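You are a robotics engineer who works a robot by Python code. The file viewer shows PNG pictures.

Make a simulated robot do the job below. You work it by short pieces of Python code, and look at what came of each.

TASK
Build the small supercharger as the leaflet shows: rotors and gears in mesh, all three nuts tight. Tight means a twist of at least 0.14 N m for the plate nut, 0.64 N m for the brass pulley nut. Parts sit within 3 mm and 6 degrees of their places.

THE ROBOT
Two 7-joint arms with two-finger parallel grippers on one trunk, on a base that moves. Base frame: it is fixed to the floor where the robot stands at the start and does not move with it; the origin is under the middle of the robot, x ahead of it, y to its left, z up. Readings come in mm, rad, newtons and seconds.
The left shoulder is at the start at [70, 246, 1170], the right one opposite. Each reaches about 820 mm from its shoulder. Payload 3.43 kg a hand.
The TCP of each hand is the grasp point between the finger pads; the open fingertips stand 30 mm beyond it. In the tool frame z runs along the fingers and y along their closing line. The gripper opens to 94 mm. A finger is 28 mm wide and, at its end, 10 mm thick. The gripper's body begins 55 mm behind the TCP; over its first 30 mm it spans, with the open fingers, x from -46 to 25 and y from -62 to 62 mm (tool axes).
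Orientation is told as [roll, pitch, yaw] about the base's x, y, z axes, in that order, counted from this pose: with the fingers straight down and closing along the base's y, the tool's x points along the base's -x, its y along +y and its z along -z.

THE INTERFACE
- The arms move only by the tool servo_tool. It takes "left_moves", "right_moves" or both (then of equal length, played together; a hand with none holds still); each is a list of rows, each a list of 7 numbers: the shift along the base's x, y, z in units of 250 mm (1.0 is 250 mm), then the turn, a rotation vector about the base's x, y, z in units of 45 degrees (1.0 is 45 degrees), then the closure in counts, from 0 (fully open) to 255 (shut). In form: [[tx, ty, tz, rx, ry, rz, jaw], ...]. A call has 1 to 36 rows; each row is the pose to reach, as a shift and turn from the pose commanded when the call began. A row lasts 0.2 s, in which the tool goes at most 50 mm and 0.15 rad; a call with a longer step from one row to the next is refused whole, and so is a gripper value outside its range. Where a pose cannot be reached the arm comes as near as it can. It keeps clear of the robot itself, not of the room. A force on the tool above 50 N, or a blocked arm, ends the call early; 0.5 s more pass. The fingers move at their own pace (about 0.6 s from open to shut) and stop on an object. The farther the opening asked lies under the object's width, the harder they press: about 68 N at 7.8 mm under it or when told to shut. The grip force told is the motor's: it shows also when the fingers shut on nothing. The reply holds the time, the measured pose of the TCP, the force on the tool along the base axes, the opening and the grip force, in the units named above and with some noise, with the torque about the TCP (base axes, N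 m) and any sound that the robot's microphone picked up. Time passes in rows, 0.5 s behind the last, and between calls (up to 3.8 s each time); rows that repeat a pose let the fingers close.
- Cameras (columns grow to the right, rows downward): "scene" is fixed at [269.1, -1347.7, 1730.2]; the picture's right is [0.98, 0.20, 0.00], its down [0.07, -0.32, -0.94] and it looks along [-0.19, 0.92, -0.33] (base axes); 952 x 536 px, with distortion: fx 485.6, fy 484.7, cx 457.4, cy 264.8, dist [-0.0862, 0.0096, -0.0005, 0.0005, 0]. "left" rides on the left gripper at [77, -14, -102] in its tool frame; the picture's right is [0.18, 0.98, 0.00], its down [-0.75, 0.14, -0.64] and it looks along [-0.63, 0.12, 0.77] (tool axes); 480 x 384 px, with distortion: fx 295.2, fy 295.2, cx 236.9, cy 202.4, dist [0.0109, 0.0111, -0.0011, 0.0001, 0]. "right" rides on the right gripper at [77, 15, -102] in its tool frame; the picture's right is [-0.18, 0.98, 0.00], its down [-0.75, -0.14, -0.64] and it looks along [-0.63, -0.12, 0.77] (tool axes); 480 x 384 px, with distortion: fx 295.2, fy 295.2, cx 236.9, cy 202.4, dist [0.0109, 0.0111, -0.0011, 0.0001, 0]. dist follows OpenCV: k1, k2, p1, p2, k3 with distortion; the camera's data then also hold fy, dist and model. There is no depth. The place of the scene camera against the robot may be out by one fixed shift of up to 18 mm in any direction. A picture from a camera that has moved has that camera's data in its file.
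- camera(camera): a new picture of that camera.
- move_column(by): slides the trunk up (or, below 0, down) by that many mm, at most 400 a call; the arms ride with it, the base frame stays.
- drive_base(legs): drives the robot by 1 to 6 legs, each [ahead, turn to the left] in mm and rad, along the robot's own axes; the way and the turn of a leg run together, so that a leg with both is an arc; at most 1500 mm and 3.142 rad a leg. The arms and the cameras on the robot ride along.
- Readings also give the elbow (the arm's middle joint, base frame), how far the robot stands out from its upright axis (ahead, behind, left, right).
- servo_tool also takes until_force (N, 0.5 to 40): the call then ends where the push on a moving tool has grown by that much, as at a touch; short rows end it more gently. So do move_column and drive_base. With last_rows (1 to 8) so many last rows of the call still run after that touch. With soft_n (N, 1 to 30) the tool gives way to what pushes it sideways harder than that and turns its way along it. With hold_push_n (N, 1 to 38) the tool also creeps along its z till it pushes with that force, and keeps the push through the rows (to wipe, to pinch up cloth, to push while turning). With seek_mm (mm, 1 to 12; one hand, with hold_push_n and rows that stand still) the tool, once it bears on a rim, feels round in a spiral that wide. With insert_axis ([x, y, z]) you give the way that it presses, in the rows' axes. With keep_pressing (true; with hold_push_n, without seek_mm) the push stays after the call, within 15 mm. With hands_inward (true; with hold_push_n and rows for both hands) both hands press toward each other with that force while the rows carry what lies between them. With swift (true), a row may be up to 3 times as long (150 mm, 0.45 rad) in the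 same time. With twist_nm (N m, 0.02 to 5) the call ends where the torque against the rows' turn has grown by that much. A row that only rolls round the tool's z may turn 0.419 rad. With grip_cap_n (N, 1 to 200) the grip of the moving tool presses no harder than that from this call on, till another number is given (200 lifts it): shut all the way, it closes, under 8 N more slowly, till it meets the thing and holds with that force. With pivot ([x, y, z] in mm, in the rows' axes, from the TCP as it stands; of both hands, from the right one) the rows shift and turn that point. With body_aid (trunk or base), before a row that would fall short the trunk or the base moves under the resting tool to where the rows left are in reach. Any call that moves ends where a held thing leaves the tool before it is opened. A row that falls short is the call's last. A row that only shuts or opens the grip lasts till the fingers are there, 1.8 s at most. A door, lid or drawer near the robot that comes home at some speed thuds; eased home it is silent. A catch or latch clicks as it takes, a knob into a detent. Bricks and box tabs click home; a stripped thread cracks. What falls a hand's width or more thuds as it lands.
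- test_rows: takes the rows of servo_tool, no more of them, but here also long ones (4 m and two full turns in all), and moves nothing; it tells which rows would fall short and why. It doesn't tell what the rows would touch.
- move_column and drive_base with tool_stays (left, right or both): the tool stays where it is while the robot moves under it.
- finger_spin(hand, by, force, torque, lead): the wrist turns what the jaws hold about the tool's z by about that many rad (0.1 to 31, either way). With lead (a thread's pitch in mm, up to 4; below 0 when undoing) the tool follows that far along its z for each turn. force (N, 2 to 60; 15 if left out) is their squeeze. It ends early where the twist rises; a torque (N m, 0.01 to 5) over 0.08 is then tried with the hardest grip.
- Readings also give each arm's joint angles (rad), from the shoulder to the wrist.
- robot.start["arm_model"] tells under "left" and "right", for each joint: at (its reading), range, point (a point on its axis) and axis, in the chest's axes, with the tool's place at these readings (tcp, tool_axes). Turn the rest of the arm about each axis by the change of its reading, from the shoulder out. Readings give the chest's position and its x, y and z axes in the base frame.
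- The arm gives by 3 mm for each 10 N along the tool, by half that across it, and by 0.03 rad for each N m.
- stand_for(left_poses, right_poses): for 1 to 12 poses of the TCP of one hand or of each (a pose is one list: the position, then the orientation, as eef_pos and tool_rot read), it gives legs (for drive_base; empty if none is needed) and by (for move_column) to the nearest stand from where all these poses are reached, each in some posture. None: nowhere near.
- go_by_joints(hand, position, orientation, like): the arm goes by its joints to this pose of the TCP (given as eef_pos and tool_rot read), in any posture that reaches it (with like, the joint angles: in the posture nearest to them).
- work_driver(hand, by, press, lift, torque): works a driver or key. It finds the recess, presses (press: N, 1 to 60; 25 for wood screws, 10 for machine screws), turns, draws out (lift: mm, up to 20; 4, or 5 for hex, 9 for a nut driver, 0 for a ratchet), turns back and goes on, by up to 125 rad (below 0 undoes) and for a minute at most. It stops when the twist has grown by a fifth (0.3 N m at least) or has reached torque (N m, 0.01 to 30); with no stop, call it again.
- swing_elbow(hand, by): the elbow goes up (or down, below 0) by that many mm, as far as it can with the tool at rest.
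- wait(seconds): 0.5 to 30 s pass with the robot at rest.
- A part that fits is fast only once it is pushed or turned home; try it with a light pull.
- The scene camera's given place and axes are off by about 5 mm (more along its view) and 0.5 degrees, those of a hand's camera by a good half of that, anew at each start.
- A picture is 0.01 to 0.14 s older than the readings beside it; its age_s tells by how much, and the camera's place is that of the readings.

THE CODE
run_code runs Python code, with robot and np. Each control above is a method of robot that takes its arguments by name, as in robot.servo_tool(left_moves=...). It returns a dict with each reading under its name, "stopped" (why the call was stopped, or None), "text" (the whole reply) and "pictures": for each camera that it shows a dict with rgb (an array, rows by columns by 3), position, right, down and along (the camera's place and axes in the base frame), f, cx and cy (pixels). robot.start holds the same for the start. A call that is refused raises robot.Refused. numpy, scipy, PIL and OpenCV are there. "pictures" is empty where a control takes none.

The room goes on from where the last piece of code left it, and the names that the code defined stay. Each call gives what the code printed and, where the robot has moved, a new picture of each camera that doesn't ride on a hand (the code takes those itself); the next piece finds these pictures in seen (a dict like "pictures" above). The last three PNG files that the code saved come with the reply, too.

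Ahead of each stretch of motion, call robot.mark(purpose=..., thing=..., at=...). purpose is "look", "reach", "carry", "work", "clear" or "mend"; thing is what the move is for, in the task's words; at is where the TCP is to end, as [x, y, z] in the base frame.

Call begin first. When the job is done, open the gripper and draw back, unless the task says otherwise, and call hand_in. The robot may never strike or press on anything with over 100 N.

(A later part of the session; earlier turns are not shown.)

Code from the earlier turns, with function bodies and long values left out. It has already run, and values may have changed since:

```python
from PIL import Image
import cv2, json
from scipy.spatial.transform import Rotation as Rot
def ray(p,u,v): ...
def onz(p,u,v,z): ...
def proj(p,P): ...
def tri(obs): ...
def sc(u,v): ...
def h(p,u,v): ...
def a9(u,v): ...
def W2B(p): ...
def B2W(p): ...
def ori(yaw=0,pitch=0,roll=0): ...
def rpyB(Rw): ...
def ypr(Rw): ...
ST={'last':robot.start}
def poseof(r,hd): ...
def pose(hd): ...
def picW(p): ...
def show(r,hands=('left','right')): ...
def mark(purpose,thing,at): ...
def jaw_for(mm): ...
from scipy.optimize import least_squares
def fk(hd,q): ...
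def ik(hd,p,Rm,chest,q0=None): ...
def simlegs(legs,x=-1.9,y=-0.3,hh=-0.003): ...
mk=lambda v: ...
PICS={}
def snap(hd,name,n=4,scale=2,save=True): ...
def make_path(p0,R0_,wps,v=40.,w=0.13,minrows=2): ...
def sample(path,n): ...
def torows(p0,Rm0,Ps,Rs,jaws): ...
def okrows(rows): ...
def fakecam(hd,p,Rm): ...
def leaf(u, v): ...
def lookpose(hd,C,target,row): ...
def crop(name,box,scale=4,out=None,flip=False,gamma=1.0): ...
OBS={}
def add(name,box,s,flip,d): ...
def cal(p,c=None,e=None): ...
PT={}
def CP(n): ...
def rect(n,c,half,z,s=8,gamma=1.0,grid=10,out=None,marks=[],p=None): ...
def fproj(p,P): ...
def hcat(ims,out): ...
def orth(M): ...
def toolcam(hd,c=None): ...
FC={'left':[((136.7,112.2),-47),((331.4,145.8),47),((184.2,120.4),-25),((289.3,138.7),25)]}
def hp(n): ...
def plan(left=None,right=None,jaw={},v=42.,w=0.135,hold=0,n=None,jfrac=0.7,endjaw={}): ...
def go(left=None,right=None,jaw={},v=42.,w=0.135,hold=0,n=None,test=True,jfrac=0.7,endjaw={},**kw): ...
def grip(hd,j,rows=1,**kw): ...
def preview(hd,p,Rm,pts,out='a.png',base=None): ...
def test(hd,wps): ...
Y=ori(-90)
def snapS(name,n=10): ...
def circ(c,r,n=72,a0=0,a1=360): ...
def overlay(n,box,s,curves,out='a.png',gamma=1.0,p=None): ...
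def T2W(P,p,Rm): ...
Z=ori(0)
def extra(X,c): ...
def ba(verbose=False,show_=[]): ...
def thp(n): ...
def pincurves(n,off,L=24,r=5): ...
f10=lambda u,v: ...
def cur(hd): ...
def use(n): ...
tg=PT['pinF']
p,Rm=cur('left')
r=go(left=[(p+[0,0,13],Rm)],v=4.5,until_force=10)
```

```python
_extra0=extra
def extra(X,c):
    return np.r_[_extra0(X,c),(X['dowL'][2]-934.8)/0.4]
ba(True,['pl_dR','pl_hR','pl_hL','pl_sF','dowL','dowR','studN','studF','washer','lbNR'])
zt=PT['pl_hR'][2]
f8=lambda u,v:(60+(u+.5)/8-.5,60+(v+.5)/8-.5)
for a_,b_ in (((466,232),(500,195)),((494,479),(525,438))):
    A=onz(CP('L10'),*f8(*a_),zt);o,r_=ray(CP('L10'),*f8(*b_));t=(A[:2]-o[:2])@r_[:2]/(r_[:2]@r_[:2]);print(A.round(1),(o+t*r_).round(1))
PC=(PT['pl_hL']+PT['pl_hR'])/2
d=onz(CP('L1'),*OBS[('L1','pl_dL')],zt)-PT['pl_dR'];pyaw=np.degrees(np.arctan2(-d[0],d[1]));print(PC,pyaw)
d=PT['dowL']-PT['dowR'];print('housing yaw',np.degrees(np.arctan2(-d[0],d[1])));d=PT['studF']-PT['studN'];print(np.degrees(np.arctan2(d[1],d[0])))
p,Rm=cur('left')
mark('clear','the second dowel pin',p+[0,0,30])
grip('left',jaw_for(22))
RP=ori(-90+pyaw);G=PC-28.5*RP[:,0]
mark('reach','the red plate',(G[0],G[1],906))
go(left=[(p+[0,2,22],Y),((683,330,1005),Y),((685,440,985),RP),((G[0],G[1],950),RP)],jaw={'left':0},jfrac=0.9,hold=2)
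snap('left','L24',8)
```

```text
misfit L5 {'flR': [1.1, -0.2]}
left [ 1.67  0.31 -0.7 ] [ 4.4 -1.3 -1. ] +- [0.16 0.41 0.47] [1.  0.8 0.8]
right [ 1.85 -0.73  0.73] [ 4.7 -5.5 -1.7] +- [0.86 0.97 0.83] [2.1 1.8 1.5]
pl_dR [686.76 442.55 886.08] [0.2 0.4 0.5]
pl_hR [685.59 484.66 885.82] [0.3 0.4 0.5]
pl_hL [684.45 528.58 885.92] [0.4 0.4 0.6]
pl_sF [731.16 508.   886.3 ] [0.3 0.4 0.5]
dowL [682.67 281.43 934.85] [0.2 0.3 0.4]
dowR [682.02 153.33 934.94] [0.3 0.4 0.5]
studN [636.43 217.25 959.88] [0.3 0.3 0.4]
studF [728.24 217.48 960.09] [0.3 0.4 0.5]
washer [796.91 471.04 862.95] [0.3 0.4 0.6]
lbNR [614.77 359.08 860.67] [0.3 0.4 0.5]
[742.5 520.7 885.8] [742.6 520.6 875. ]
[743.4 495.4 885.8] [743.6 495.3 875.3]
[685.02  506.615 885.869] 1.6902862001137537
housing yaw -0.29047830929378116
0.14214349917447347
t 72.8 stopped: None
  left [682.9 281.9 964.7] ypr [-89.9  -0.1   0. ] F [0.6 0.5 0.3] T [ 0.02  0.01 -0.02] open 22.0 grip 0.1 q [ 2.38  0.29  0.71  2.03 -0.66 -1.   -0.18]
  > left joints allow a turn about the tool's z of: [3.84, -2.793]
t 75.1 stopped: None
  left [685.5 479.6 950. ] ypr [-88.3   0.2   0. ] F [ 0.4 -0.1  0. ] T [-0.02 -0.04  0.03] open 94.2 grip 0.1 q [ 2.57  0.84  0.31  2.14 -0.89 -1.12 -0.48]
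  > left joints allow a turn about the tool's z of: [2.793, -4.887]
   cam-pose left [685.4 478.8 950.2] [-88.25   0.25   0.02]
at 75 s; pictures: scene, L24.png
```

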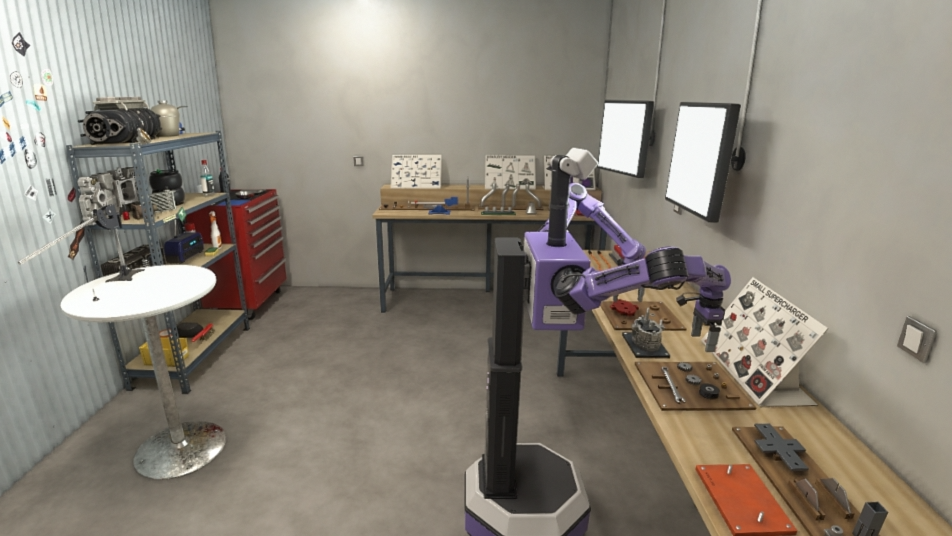

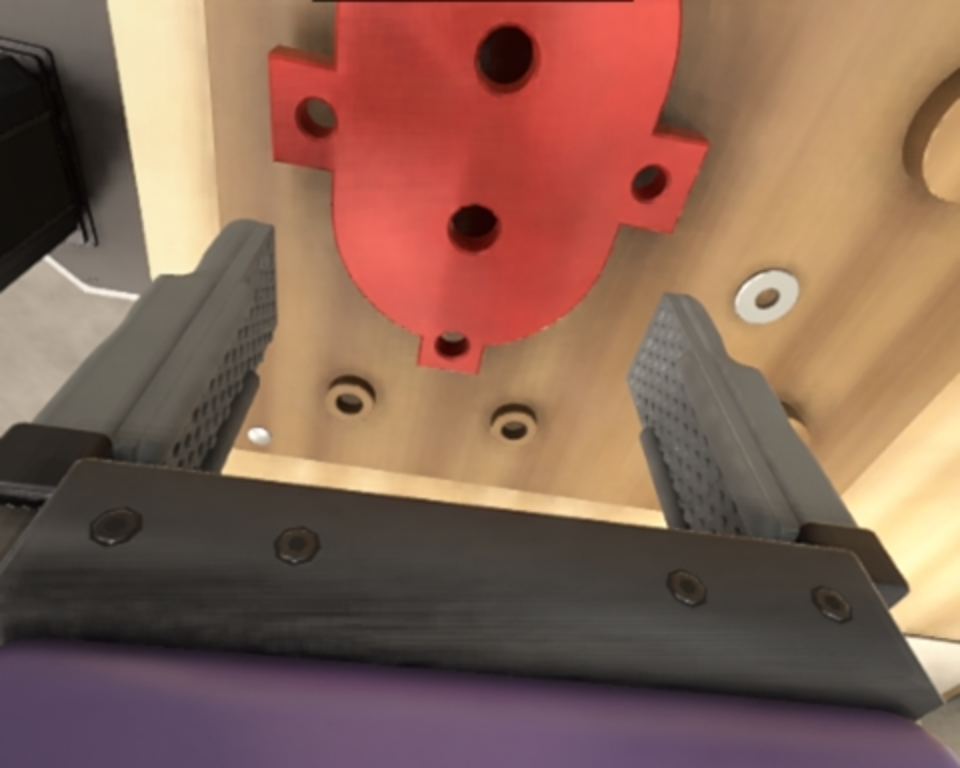

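```python
add('L24',(0,0),2,False,dict(pl_hL=(507,60),pl_hR=(474,228),pl_sF=(649,183),pl_sN=(316,117),pl_dR=(452,345),washer=(767,297),lbNR=(259,437)))
ba(False,['pl_dR','pl_hR','pl_hL','pl_sF','pl_sN','washer']);use('L24');print(cur('left')[0],ypr(cur('left')[1]))
zt=PT['pl_hR'][2]
rect('L24',(685,490),(65,62),zt,9,out='a.png',marks=[(*PT[k][:2],r_) for k,r_ in (('pl_dR',5.7),('pl_hR',7.6),('pl_hL',7.6),('pl_sF',5),('pl_sN',5))])
```

```text
misfit L5 {'flR': [1.1, -0.2]}
pl_dR [686.83 442.48 885.98] [0.2 0.4 0.5]
pl_hR [685.56 484.56 885.65] [0.3 0.4 0.5]
pl_hL [684.36 528.42 885.7 ] [0.3 0.4 0.5]
pl_sF [730.91 507.75 885.9 ] [0.3 0.4 0.5]
pl_sN [638.92 505.23 885.74] [0.3 0.4 0.6]
washer [797.14 471.24 862.87] [0.3 0.4 0.5]
[685.003 478.591 949.898] [-88.3     0.238   0.039]
at 75 s; pictures: a.png
```

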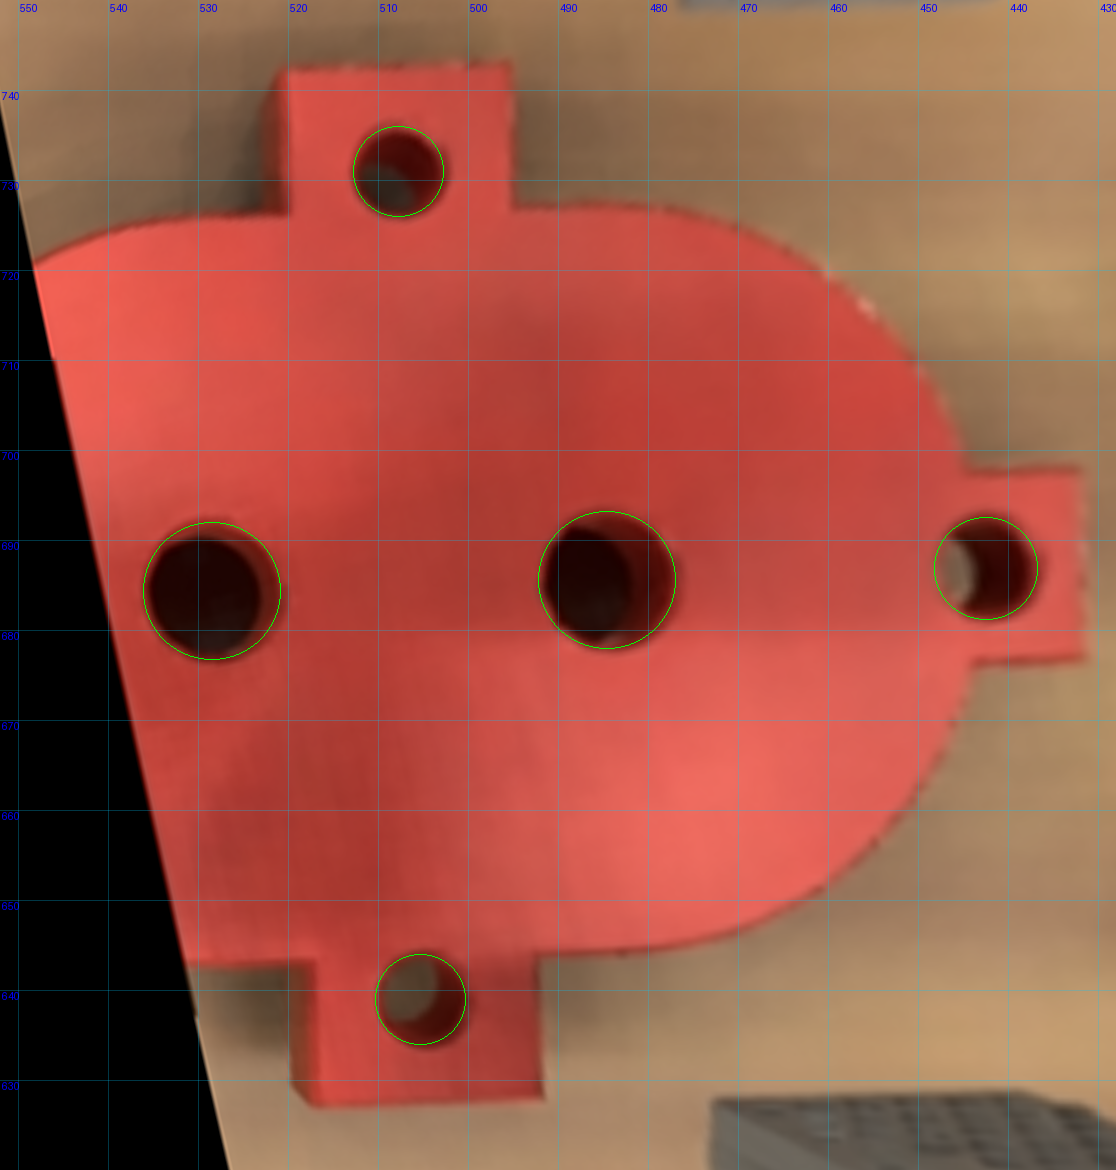

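```python
PC=np.array([684.95,506.5,885.8]);RP=ori(-90+1.62);G=PC-28.5*RP[:,0]
go(left=[((G[0],G[1],925),RP),((G[0],G[1],906),RP)],v=12,hold=2,endjaw={'left':255})
snap('left','L25',6)
p,Rm=cur('left')
assert 79<ST['last']['left_opening']<85
mark('carry','the red plate',(682.3,188.9,966))
r=go(left=[(p+[0,0,14],Rm)],v=5,until_force=12)
snap('left','L26',6)
```

```text
t 77.3 stopped: None
  left [686.2 477.2 906.3] ypr [-88.4  -0.1   0. ] F [-0.2  0.   2.6] T [-0.14  0.09  0.04] open 83.1 grip 67.9 q [ 2.43  0.8   0.32  2.12 -1.01 -1.   -0.46]
  > left joints allow a turn about the tool's z of: [2.793, -5.061]
   cam-pose left [686.5 477.1 906.3] [-88.36  -0.02   0.01]
t 78.7 stopped: None
  left [686.2 479.8 921.4] ypr [-88.3   0.2  -0.1] F [ 0.2 -0.4 -2.6] T [-0.08  0.   -0.01] open 83.1 grip 68.1 q [ 2.47  0.82  0.32  2.13 -0.98 -1.04 -0.46]
  > left joints allow a turn about the tool's z of: [2.793, -5.061]
   cam-pose left [686.1 479.2 920.8] [-88.24   0.17  -0.02]
at 79 s; pictures: scene, L25.png, L26.png
```

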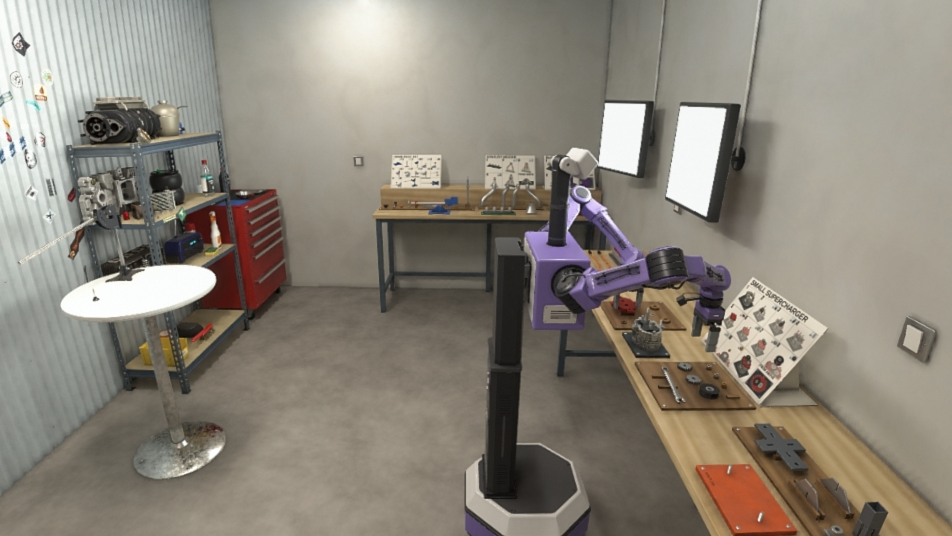

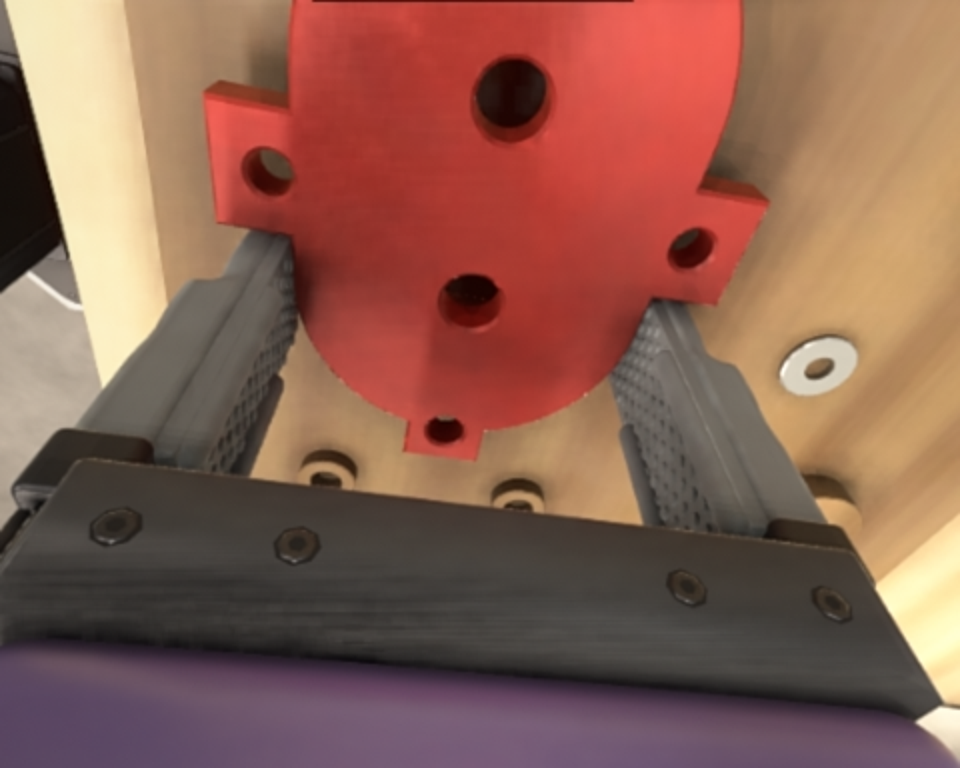

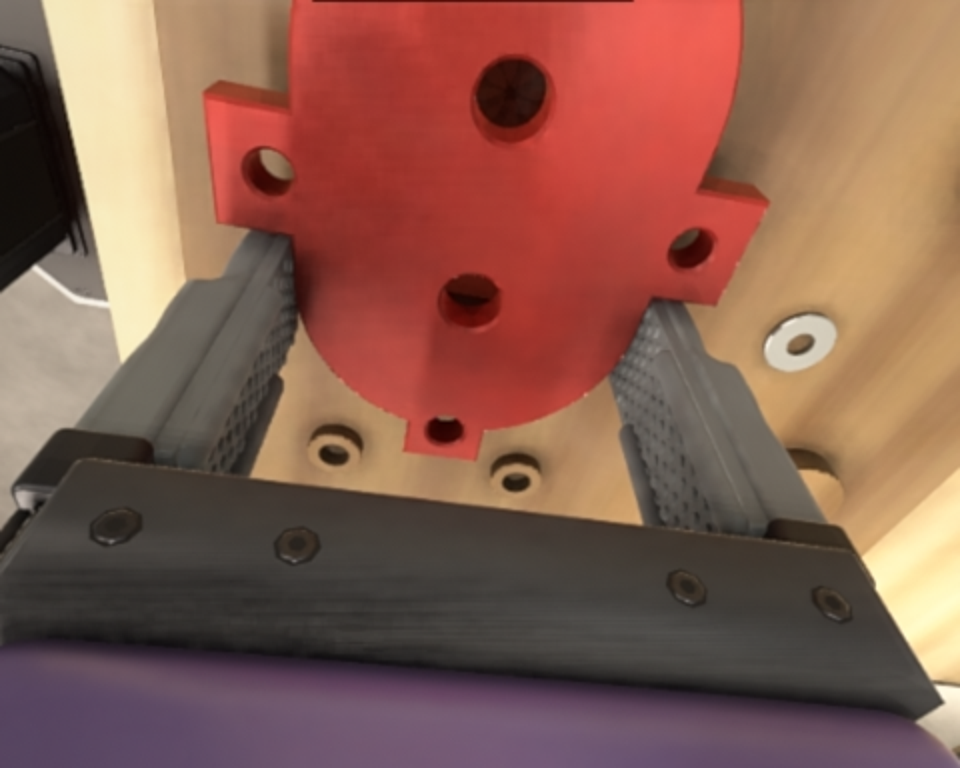

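```python
from scipy.ndimage import map_coordinates, gaussian_filter
def backz(p,uv,z):
    K=np.array([[p['f'],0,p['cx']],[0,p['fy'],p['cy']],[0,0,1.]])
    xy=cv2.undistortPoints(np.array(uv,float).reshape(-1,1,2),K,np.array(p['dist'],float))[:,0]
    r=p['along']+xy[:,:1]*p['right']+xy[:,1:]*p['down']
    return p['position']+r*((z-p['position'][2])/r[:,2])[:,None]
def fitcircle(p,img,c,r,w=1.5,sign=0,ch=None,a0=0,a1=360,fixr=False,it=2):
    "edge fit of a level circle; sign +1: brighter outside"
    g=np.asarray(img,float);g=g.mean(2) if ch is None else g@np.array(ch,float)
    c=np.array(c,float);th=np.radians(np.linspace(a0,a1,60,endpoint=False))
    for _ in range(it):
        rr=r+np.linspace(-w,w,31)
        P=np.stack([c[0]+np.outer(np.cos(th),rr),c[1]+np.outer(np.sin(th),rr),np.full((len(th),len(rr)),c[2])],-1)
        uv=fproj(p,P.reshape(-1,3));v=map_coordinates(g,[uv[:,1],uv[:,0]],order=3,mode='nearest').reshape(len(th),len(rr))
        d=np.gradient(v,axis=1);d=np.abs(d) if sign==0 else d*sign
        k=d.argmax(1);ok=(k>0)&(k<len(rr)-1);E=P[np.arange(len(th)),k][ok,:2]
        f=lambda x:np.hypot(*(E-x[:2]).T)-(r if fixr else x[2])
        s=least_squares(f,[c[0],c[1],r],loss='cauchy',f_scale=.15);c[:2]=s.x[:2];r=r if fixr else s.x[2]
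    return c,r,float(np.median(np.abs(s.fun))),int(ok.sum())
PM={'hL':(22,0,7.6),'hR':(-22,0,7.6),'sF':(0,46,5),'sN':(0,-46,5),'dR':(-64,0,5.7)}  # tool x (=+b), y (=+a)
def plate_in_tool(n,x0=(29,0,20.3,0,0,0)):
    tc=toolcam('left');uv=[];M=[]
    for k,(x,y,r_) in PM.items():
        c,rr,e,m=fitcircle(tc,PICS[n]['f32'],(x0[0]+x,x0[1]+y,x0[2]),r_,w=1.5,sign=1,ch=(1,0,0),it=3)
        print(k,c.round(2),round(rr,2),round(e,2),m);uv.append(fproj(tc,c)[0]);M.append((x,y,0))
    uv=np.array(uv);M=np.array(M,float)
    s=least_squares(lambda x:(fproj(tc,Rot.from_rotvec(x[3:]).apply(M)+x[:3])-uv).ravel(),np.array(x0,float))
    print('plate in tool',s.x[:3].round(2),np.degrees(s.x[3:]).round(2),'res',s.fun.round(2));return s.x
xp=plate_in_tool('L26')
HC=(PT['dowL']+PT['dowR']+PT['studN']+PT['studF'])/4;HC[2]=934.8;print(HC)
```

```text
hL [50.69 -0.18 20.3 ] 7.19 0.09 55
hR [ 7.02 -0.61 20.3 ] 7.42 0.12 60
sF [29.06 45.28 20.3 ] 4.78 0.1 60
sN [ 29.19 -45.97  20.3 ] 5.0 0.12 60
dR [-34.79  -0.26  20.3 ] 5.21 0.09 50
plate in tool [28.59 -0.21 21.3 ] [ 0.09 -0.26  0.14] res [-0.14 -0.46  0.55 -0.07 -0.14  0.33  0.03  0.31 -0.31 -0.09]
[682.357 217.39  934.8  ]
at 79 s; pictures: none, as the robot has not moved
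```

```python
go(left=[((686,474,955),RP),((685,420,1020),RP),((683.5,320,1050),Y),((682.6,215,1048),Y),((682.5,188.6,1036),Y)],v=32,hold=3)
snap('left','L27',8)
```

```text
t 81.9 stopped: None
  left [ 682.7  187.5 1037. ] ypr [-90.   -0.3  -0.1] F [-0.6 -0.2 -3.4] T [-0.11 -0.01 -0.03] open 83.1 grip 67.9 q [ 2.46  0.07  0.88  1.81 -0.34 -1.19 -0.14]
  > left joints allow a turn about the tool's z of: [4.014, -1.92]
   cam-pose left [ 682.9  186.8 1036.3] [-89.99  -0.25  -0.05]
at 82 s; pictures: scene, L27.png
```

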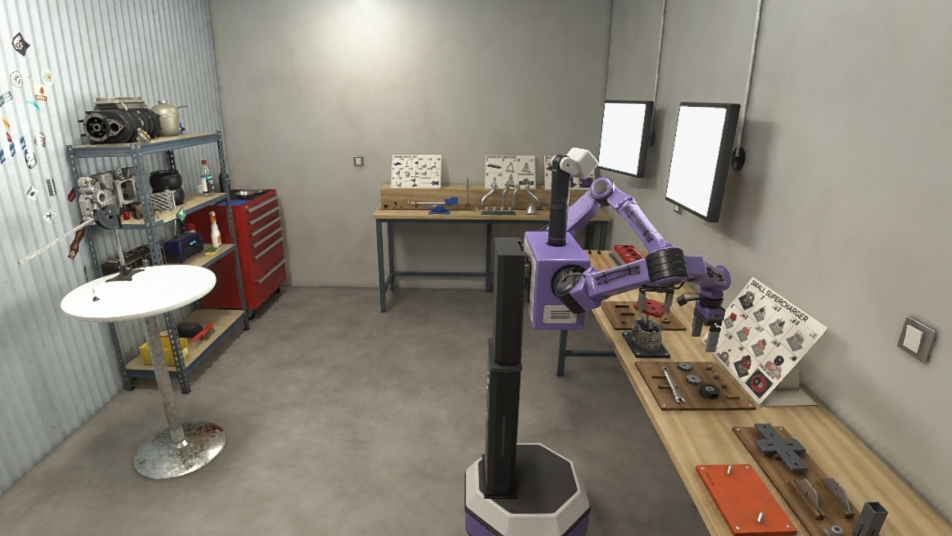

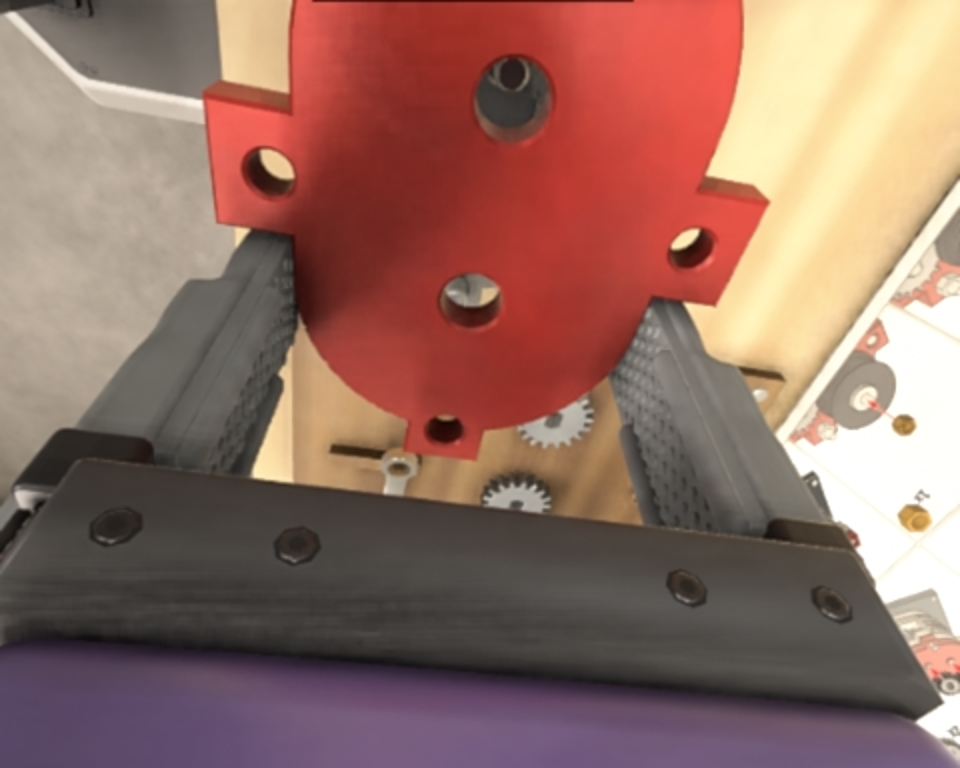

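```python
add('L27',(0,0),2,False,dict(shaft=(513,74),gearA=(555,421),ring=(399,466),rbFL=(758,397)))
ba(False,['shaft']);use('L27');print(cur('left')[0],ypr(cur('left')[1]))
xp=plate_in_tool('L27')
go(left=[((682.5,188.6,1028),Y),((682.5,188.6,997),Y)],v=5,hold=1,until_force=5)
snap('left','L28',8)
```

```text
misfit L5 {'flR': [1.1, -0.2]}
shaft [682.54 239.05 995.52] [0.3 0.4 0.6]
[ 682.033  187.176 1035.421] [-89.9    -0.234  -0.017]
hL [51.27  0.14 20.3 ] 7.42 0.19 56
hR [ 7.32 -0.6  20.3 ] 7.58 0.22 60
sF [29.28 45.03 20.3 ] 5.04 0.07 60
sN [ 29.21 -45.78  20.3 ] 5.03 0.11 60
dR [-34.74  -0.37  20.3 ] 5.29 0.1 52
plate in tool [28.81  0.05 21.57] [ 1.19 -0.74  0.45] res [-0.29  0.32  0.82  0.01 -0.03 -0.1  -0.2  -0.28 -0.22  0.02]
t 84.4 stopped: None
  left [682.8 188.6 997.5] ypr [-90.   -0.3  -0.1] F [ 0.2  0.4 -4. ] T [-0.08  0.   -0.02] open 83.1 grip 68.3 q [ 2.39  0.04  0.85  1.82 -0.44 -1.09 -0.13]
  > left joints allow a turn about the tool's z of: [4.014, -1.745]
   cam-pose left [682.2 187.7 997.3] [-90.02  -0.26  -0.11]
at 84 s; pictures: scene, L28.png
```

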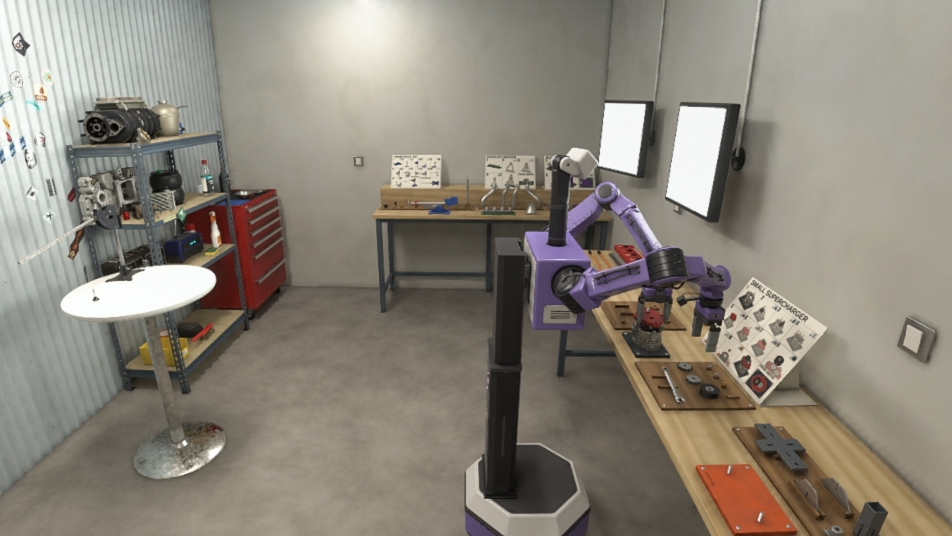

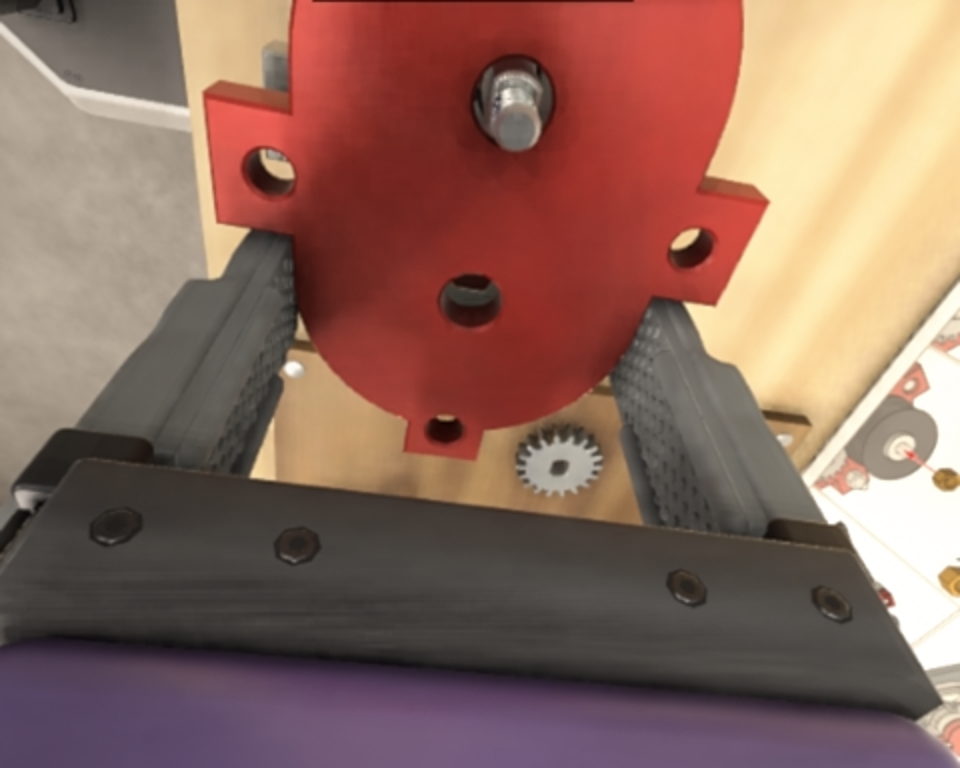

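```python
add('L28',(0,0),2,False,dict(shaft=(517,131),gearA=(560,467),rbNL=(293,369),rbFL=(784,441)))
ba(False,['shaft']);use('L28');p,Rm=cur('left');print(p,ypr(Rm),'plate centre',p+Rm@[28.8,-.2,21])
go(left=[((682.5,188.6,993),Y),((682.5,188.6,961.5),Y)],v=3,until_force=8)
snap('left','L29',8)
```

```text
misfit L5 {'flR': [1.1, -0.2]}
shaft [682.19 238.84 995.88] [0.3 0.3 0.5]
[682.72  187.822 996.633] [-89.979  -0.182  -0.077] plate centre [682.482 216.689 975.724]
t 87.7 stopped: stopped in row 14 (left hand): the force on the tool changed by as much as was asked; the commanded pose now lies on the row's line, as far along as the tool got
  left [683.7 189.7 966.5] ypr [-90.5  -0.2  -0.1] F [-0.6 -1.2 -3.2] T [-0.02 -0.03  0.  ] open 83.1 grip 68.1 q [ 2.34  0.01  0.81  1.83 -0.49 -1.01 -0.14]
  > left joints allow a turn about the tool's z of: [4.014, -1.396]
  > stopped in row 14 (left hand): the force on the tool changed by as much as was asked; the commanded pose now lies on the row's line, as far along as the tool got
   cam-pose left [683.2 189.1 967. ] [-90.46  -0.22  -0.08]
at 88 s; pictures: scene, L29.png
```

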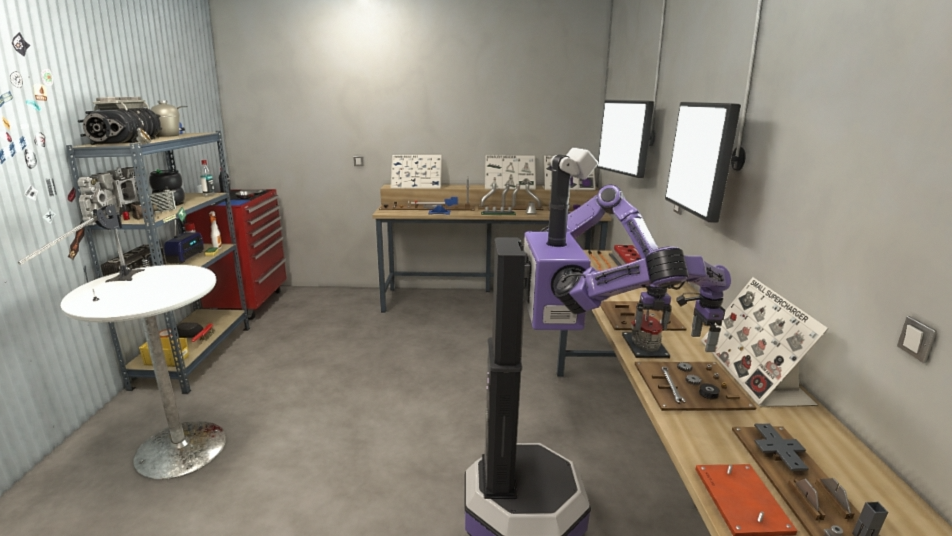

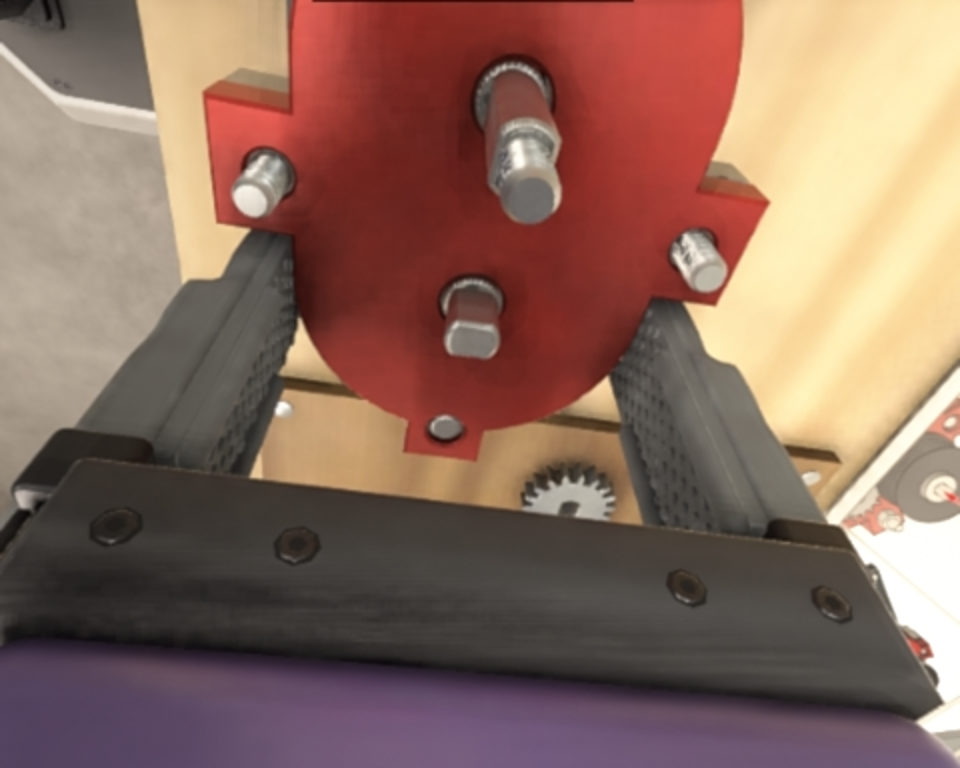

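```python
add('L29',(0,0),2,False,dict(shaft=(533,199),studN=(251,201),studF=(710,277),shaft2=(472,341),rbNL=(283,409),rbFL=(810,477)))
ba(False,['shaft','shaft2','studN','studF','nutA','nutB','nutC'])
hcat([rect('R5',PT[k],12,PT[k][2],18,grid=5,gamma=2) for k in ('nutA','nutB','nutC')],'a.png')
hcat([rect('L18',PT[k],12,PT[k][2],18,grid=5,gamma=1) for k in ('nutA','nutB')]+[rect('L19',PT['nutA'],12,PT['nutA'][2],18,grid=5)],'b.png')
LW=((715,440,1015),ori(-95,24))
preview('left',*LW,dict(sN=PT['studN'],sF=PT['studF'],sh=PT['shaft'],sh2=PT['shaft2'],dL=PT['dowL'],w=PT['washer']),'c.png')
```

```text
misfit L5 {'flR': [1.1, -0.2]}
shaft [682.59 239.18 995.17] [0.2 0.3 0.5]
shaft2 [682.47 194.76 962.41] [0.3 0.5 0.9]
studN [636.3  217.07 960.06] [0.2 0.3 0.4]
studF [728.1  217.41 960.33] [0.3 0.3 0.5]
nutA [842.35  37.03 873.88] [0.5 0.5 0.6]
nutB [841.78 -18.14 873.94] [0.6 0.6 0.7]
nutC [841.79 -73.17 873.28] [0.9 0.8 1.3]
at 88 s; pictures: a.png, b.png, c.png
```

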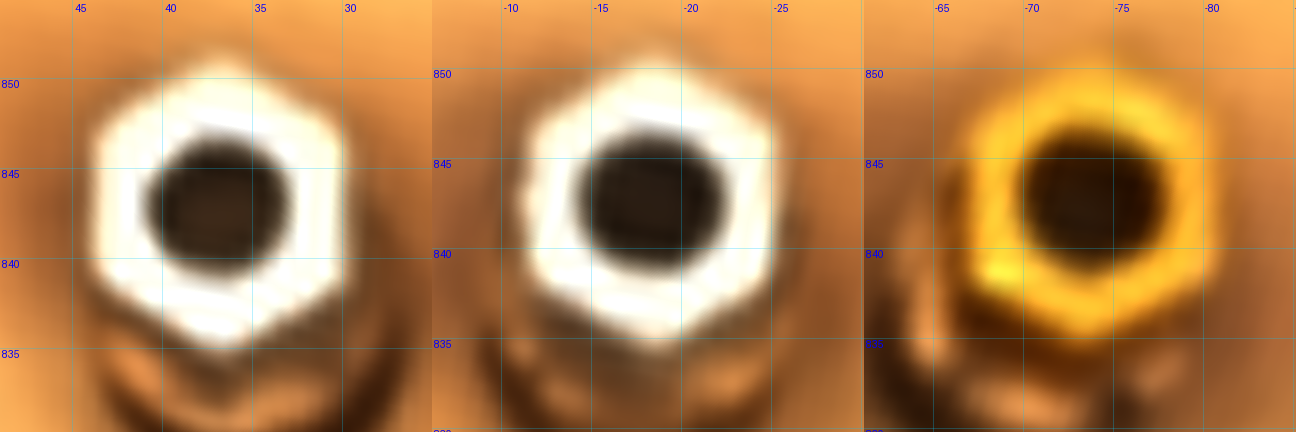

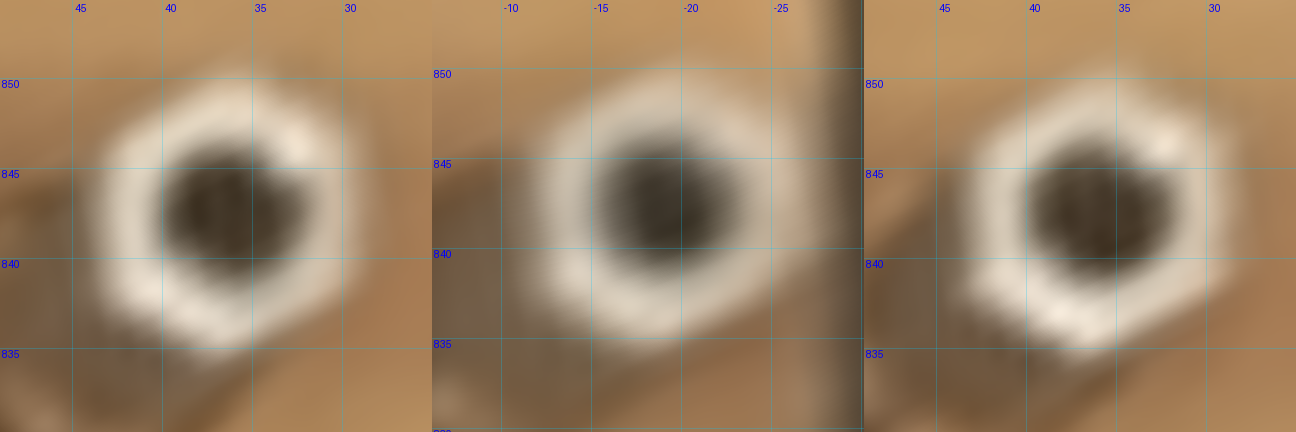

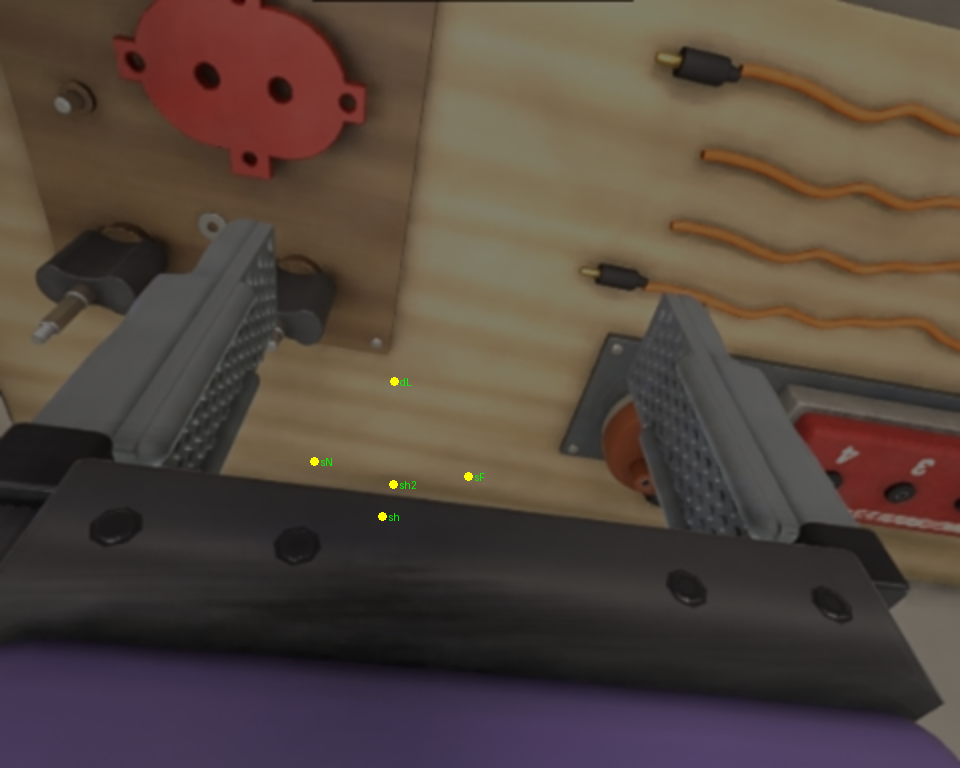

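```python
p,Rm=cur('left')
mark('clear','the red plate',(700,430,1030))
grip('left',0)
LW=((700,430,1030),ori(-90,38))
mark('reach','the first steel nut',(842.4,37,898))
go(left=[(p+[0,0,35],Y),(p+[2,18,70],Y),((692,320,1048),ori(-90,15)),LW],right=[((820,18,985),Z),((842.4,37,936),Z)],jaw={'right':jaw_for(34)},hold=2)
snap('left','L30',8,scale=3);snap('right','R6',8)
```

```text
t 88.8 stopped: None
  left [682.3 189.5 968.1] ypr [-90.5   0.4   0. ] F [ 0.7  0.3 -0.6] T [-0.03 -0.    0.02] open 93.9 grip 0.1 q [ 2.34  0.02  0.81  1.83 -0.5  -1.   -0.14]
  > left joints allow a turn about the tool's z of: [4.014, -1.396]
t 91.1 stopped: None
  left [ 699.7  431.  1028.8] ypr [-89.7  37.9  -0.3] F [ 0.1 -0.3 -1. ] T [0.02 0.03 0.01] open 93.9 grip 0.0 q [ 2.49  1.25  0.57  2.04 -0.43 -1.23 -0.84]
  right [842.   36.8 936.9] ypr [ 0.3 -0.3 -0.2] F [-0.4  0.3 -0.1] T [0.02 0.01 0.01] open 34.3 grip 0.1 q [ 2.    0.44  0.81  1.45  1.71  1.3  -2.76]
  > left joints allow a turn about the tool's z of: [2.269, -5.061]
  > right joints allow a turn about the tool's z of: [6.109, -0.175]
   cam-pose left [ 699.7  431.  1028.8] [-89.67  37.82  -0.28]
   cam-pose right [842.3  36.6 936.4] [ 0.25 -0.25 -0.15]
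at 91 s; pictures: scene, L30.png, R6.png
```

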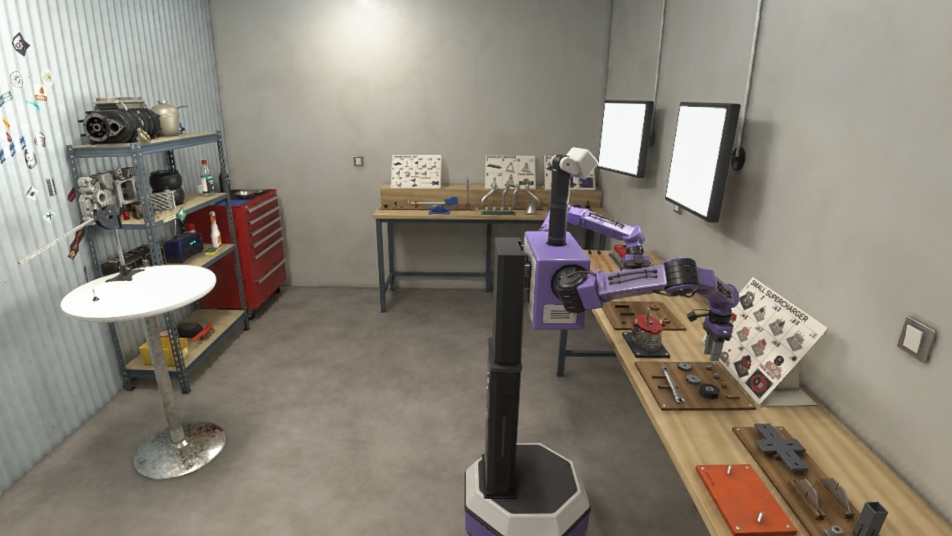

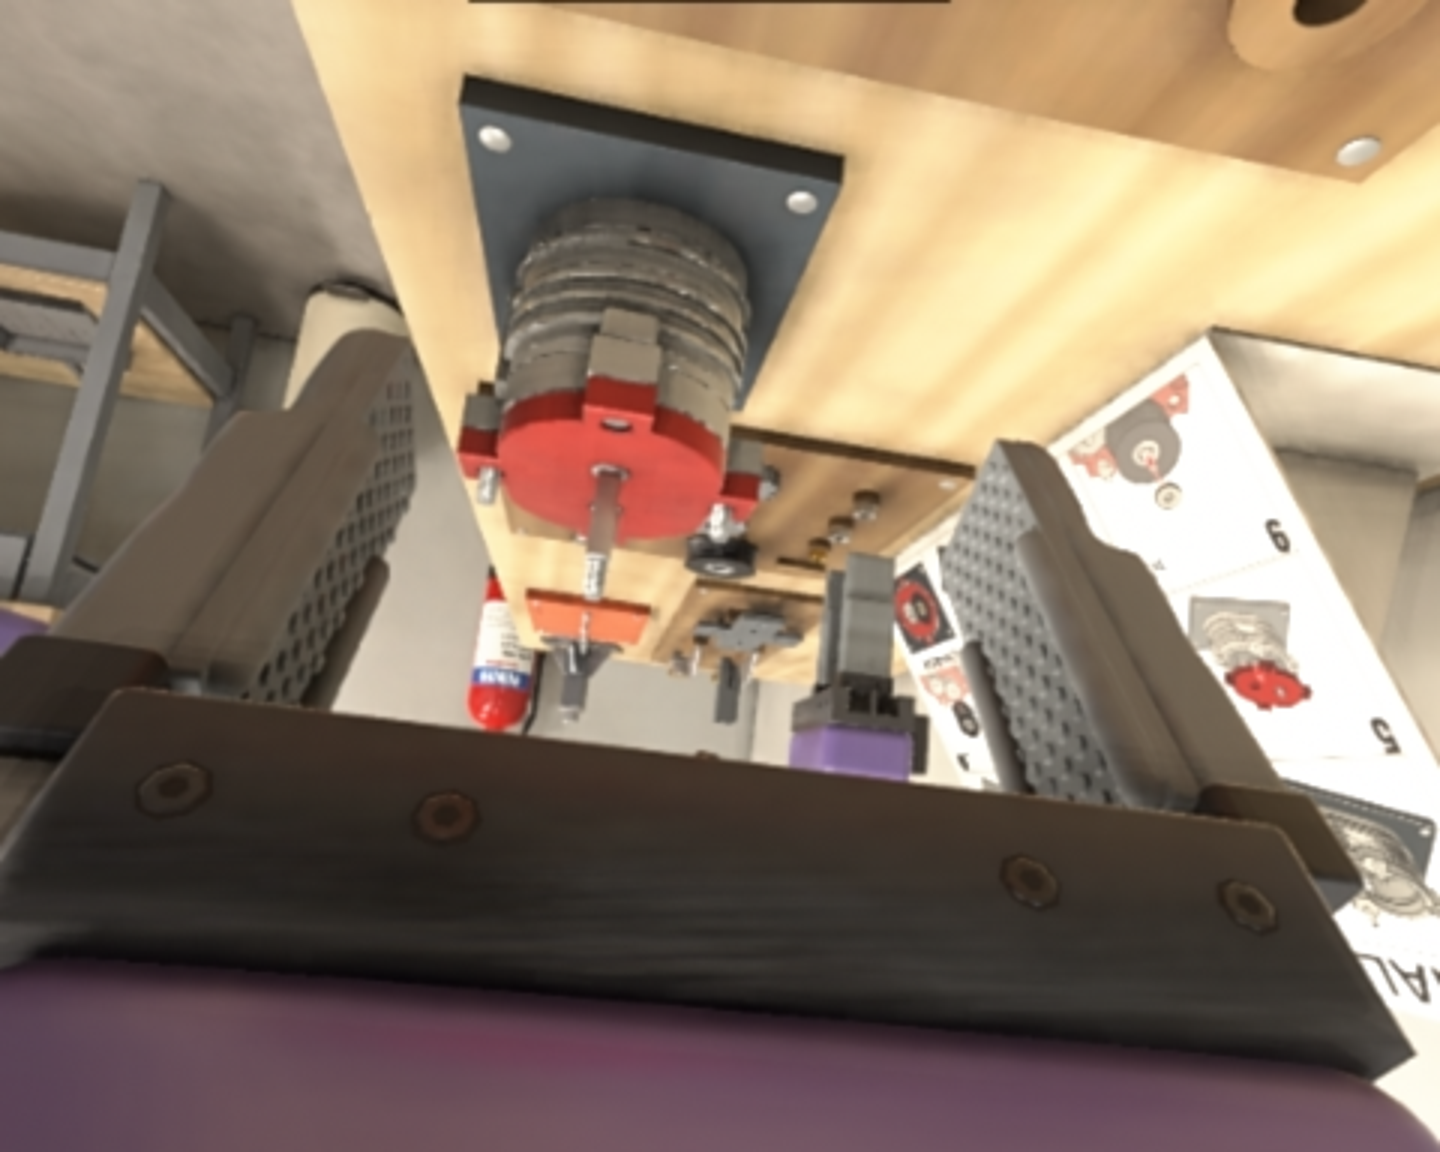

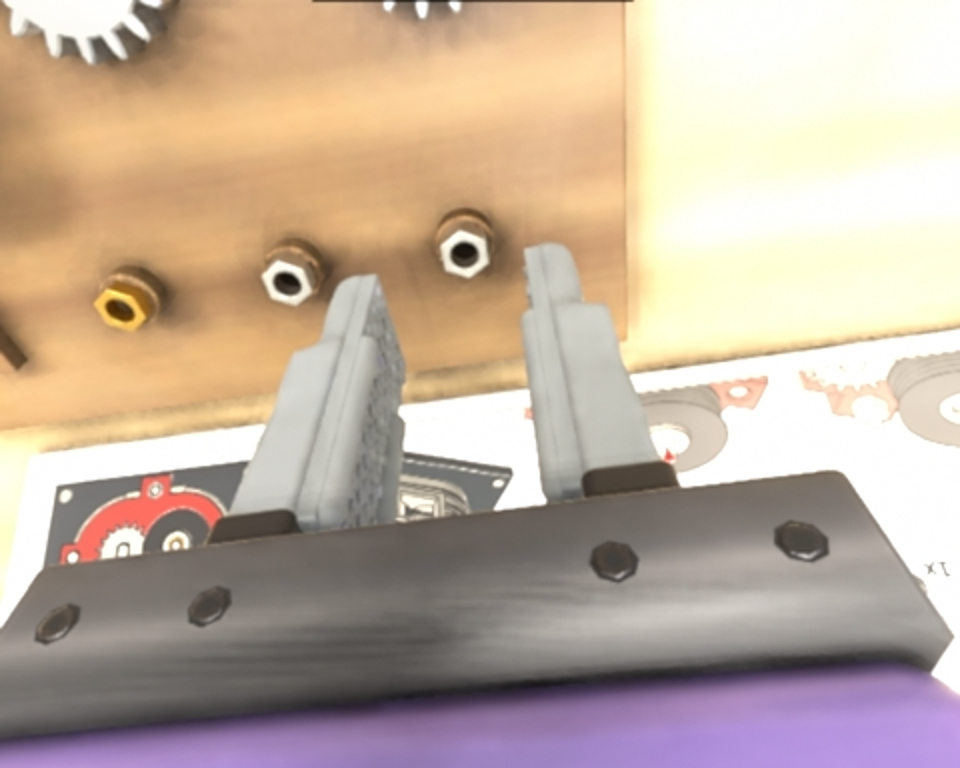

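```python
ims=[]
for n,bx in (('R5',(105,130,155,180)),('R6',(165,120,215,170)),('R6',(245,105,295,155)),('R5',(310,95,360,145))):
    ims.append(Image.fromarray(PICS[n]['rgb']).crop(bx).resize((400,400),Image.BICUBIC))
hcat(ims,'a.png')
crop('R6',(30,90,270,180),7,out='b.png',gamma=1.5)
print([onz(toolcam('left'),*uv,30).round(2) for uv,y in FC['left']])
```

```text
[array([ 13.15, -48.1 ,  30.  ]), array([13.05, 48.1 , 30.  ]), array([ 13.19, -26.08,  30.  ]), array([13.04, 25.98, 30.  ])]
at 91 s; pictures: a.png, b.png
```

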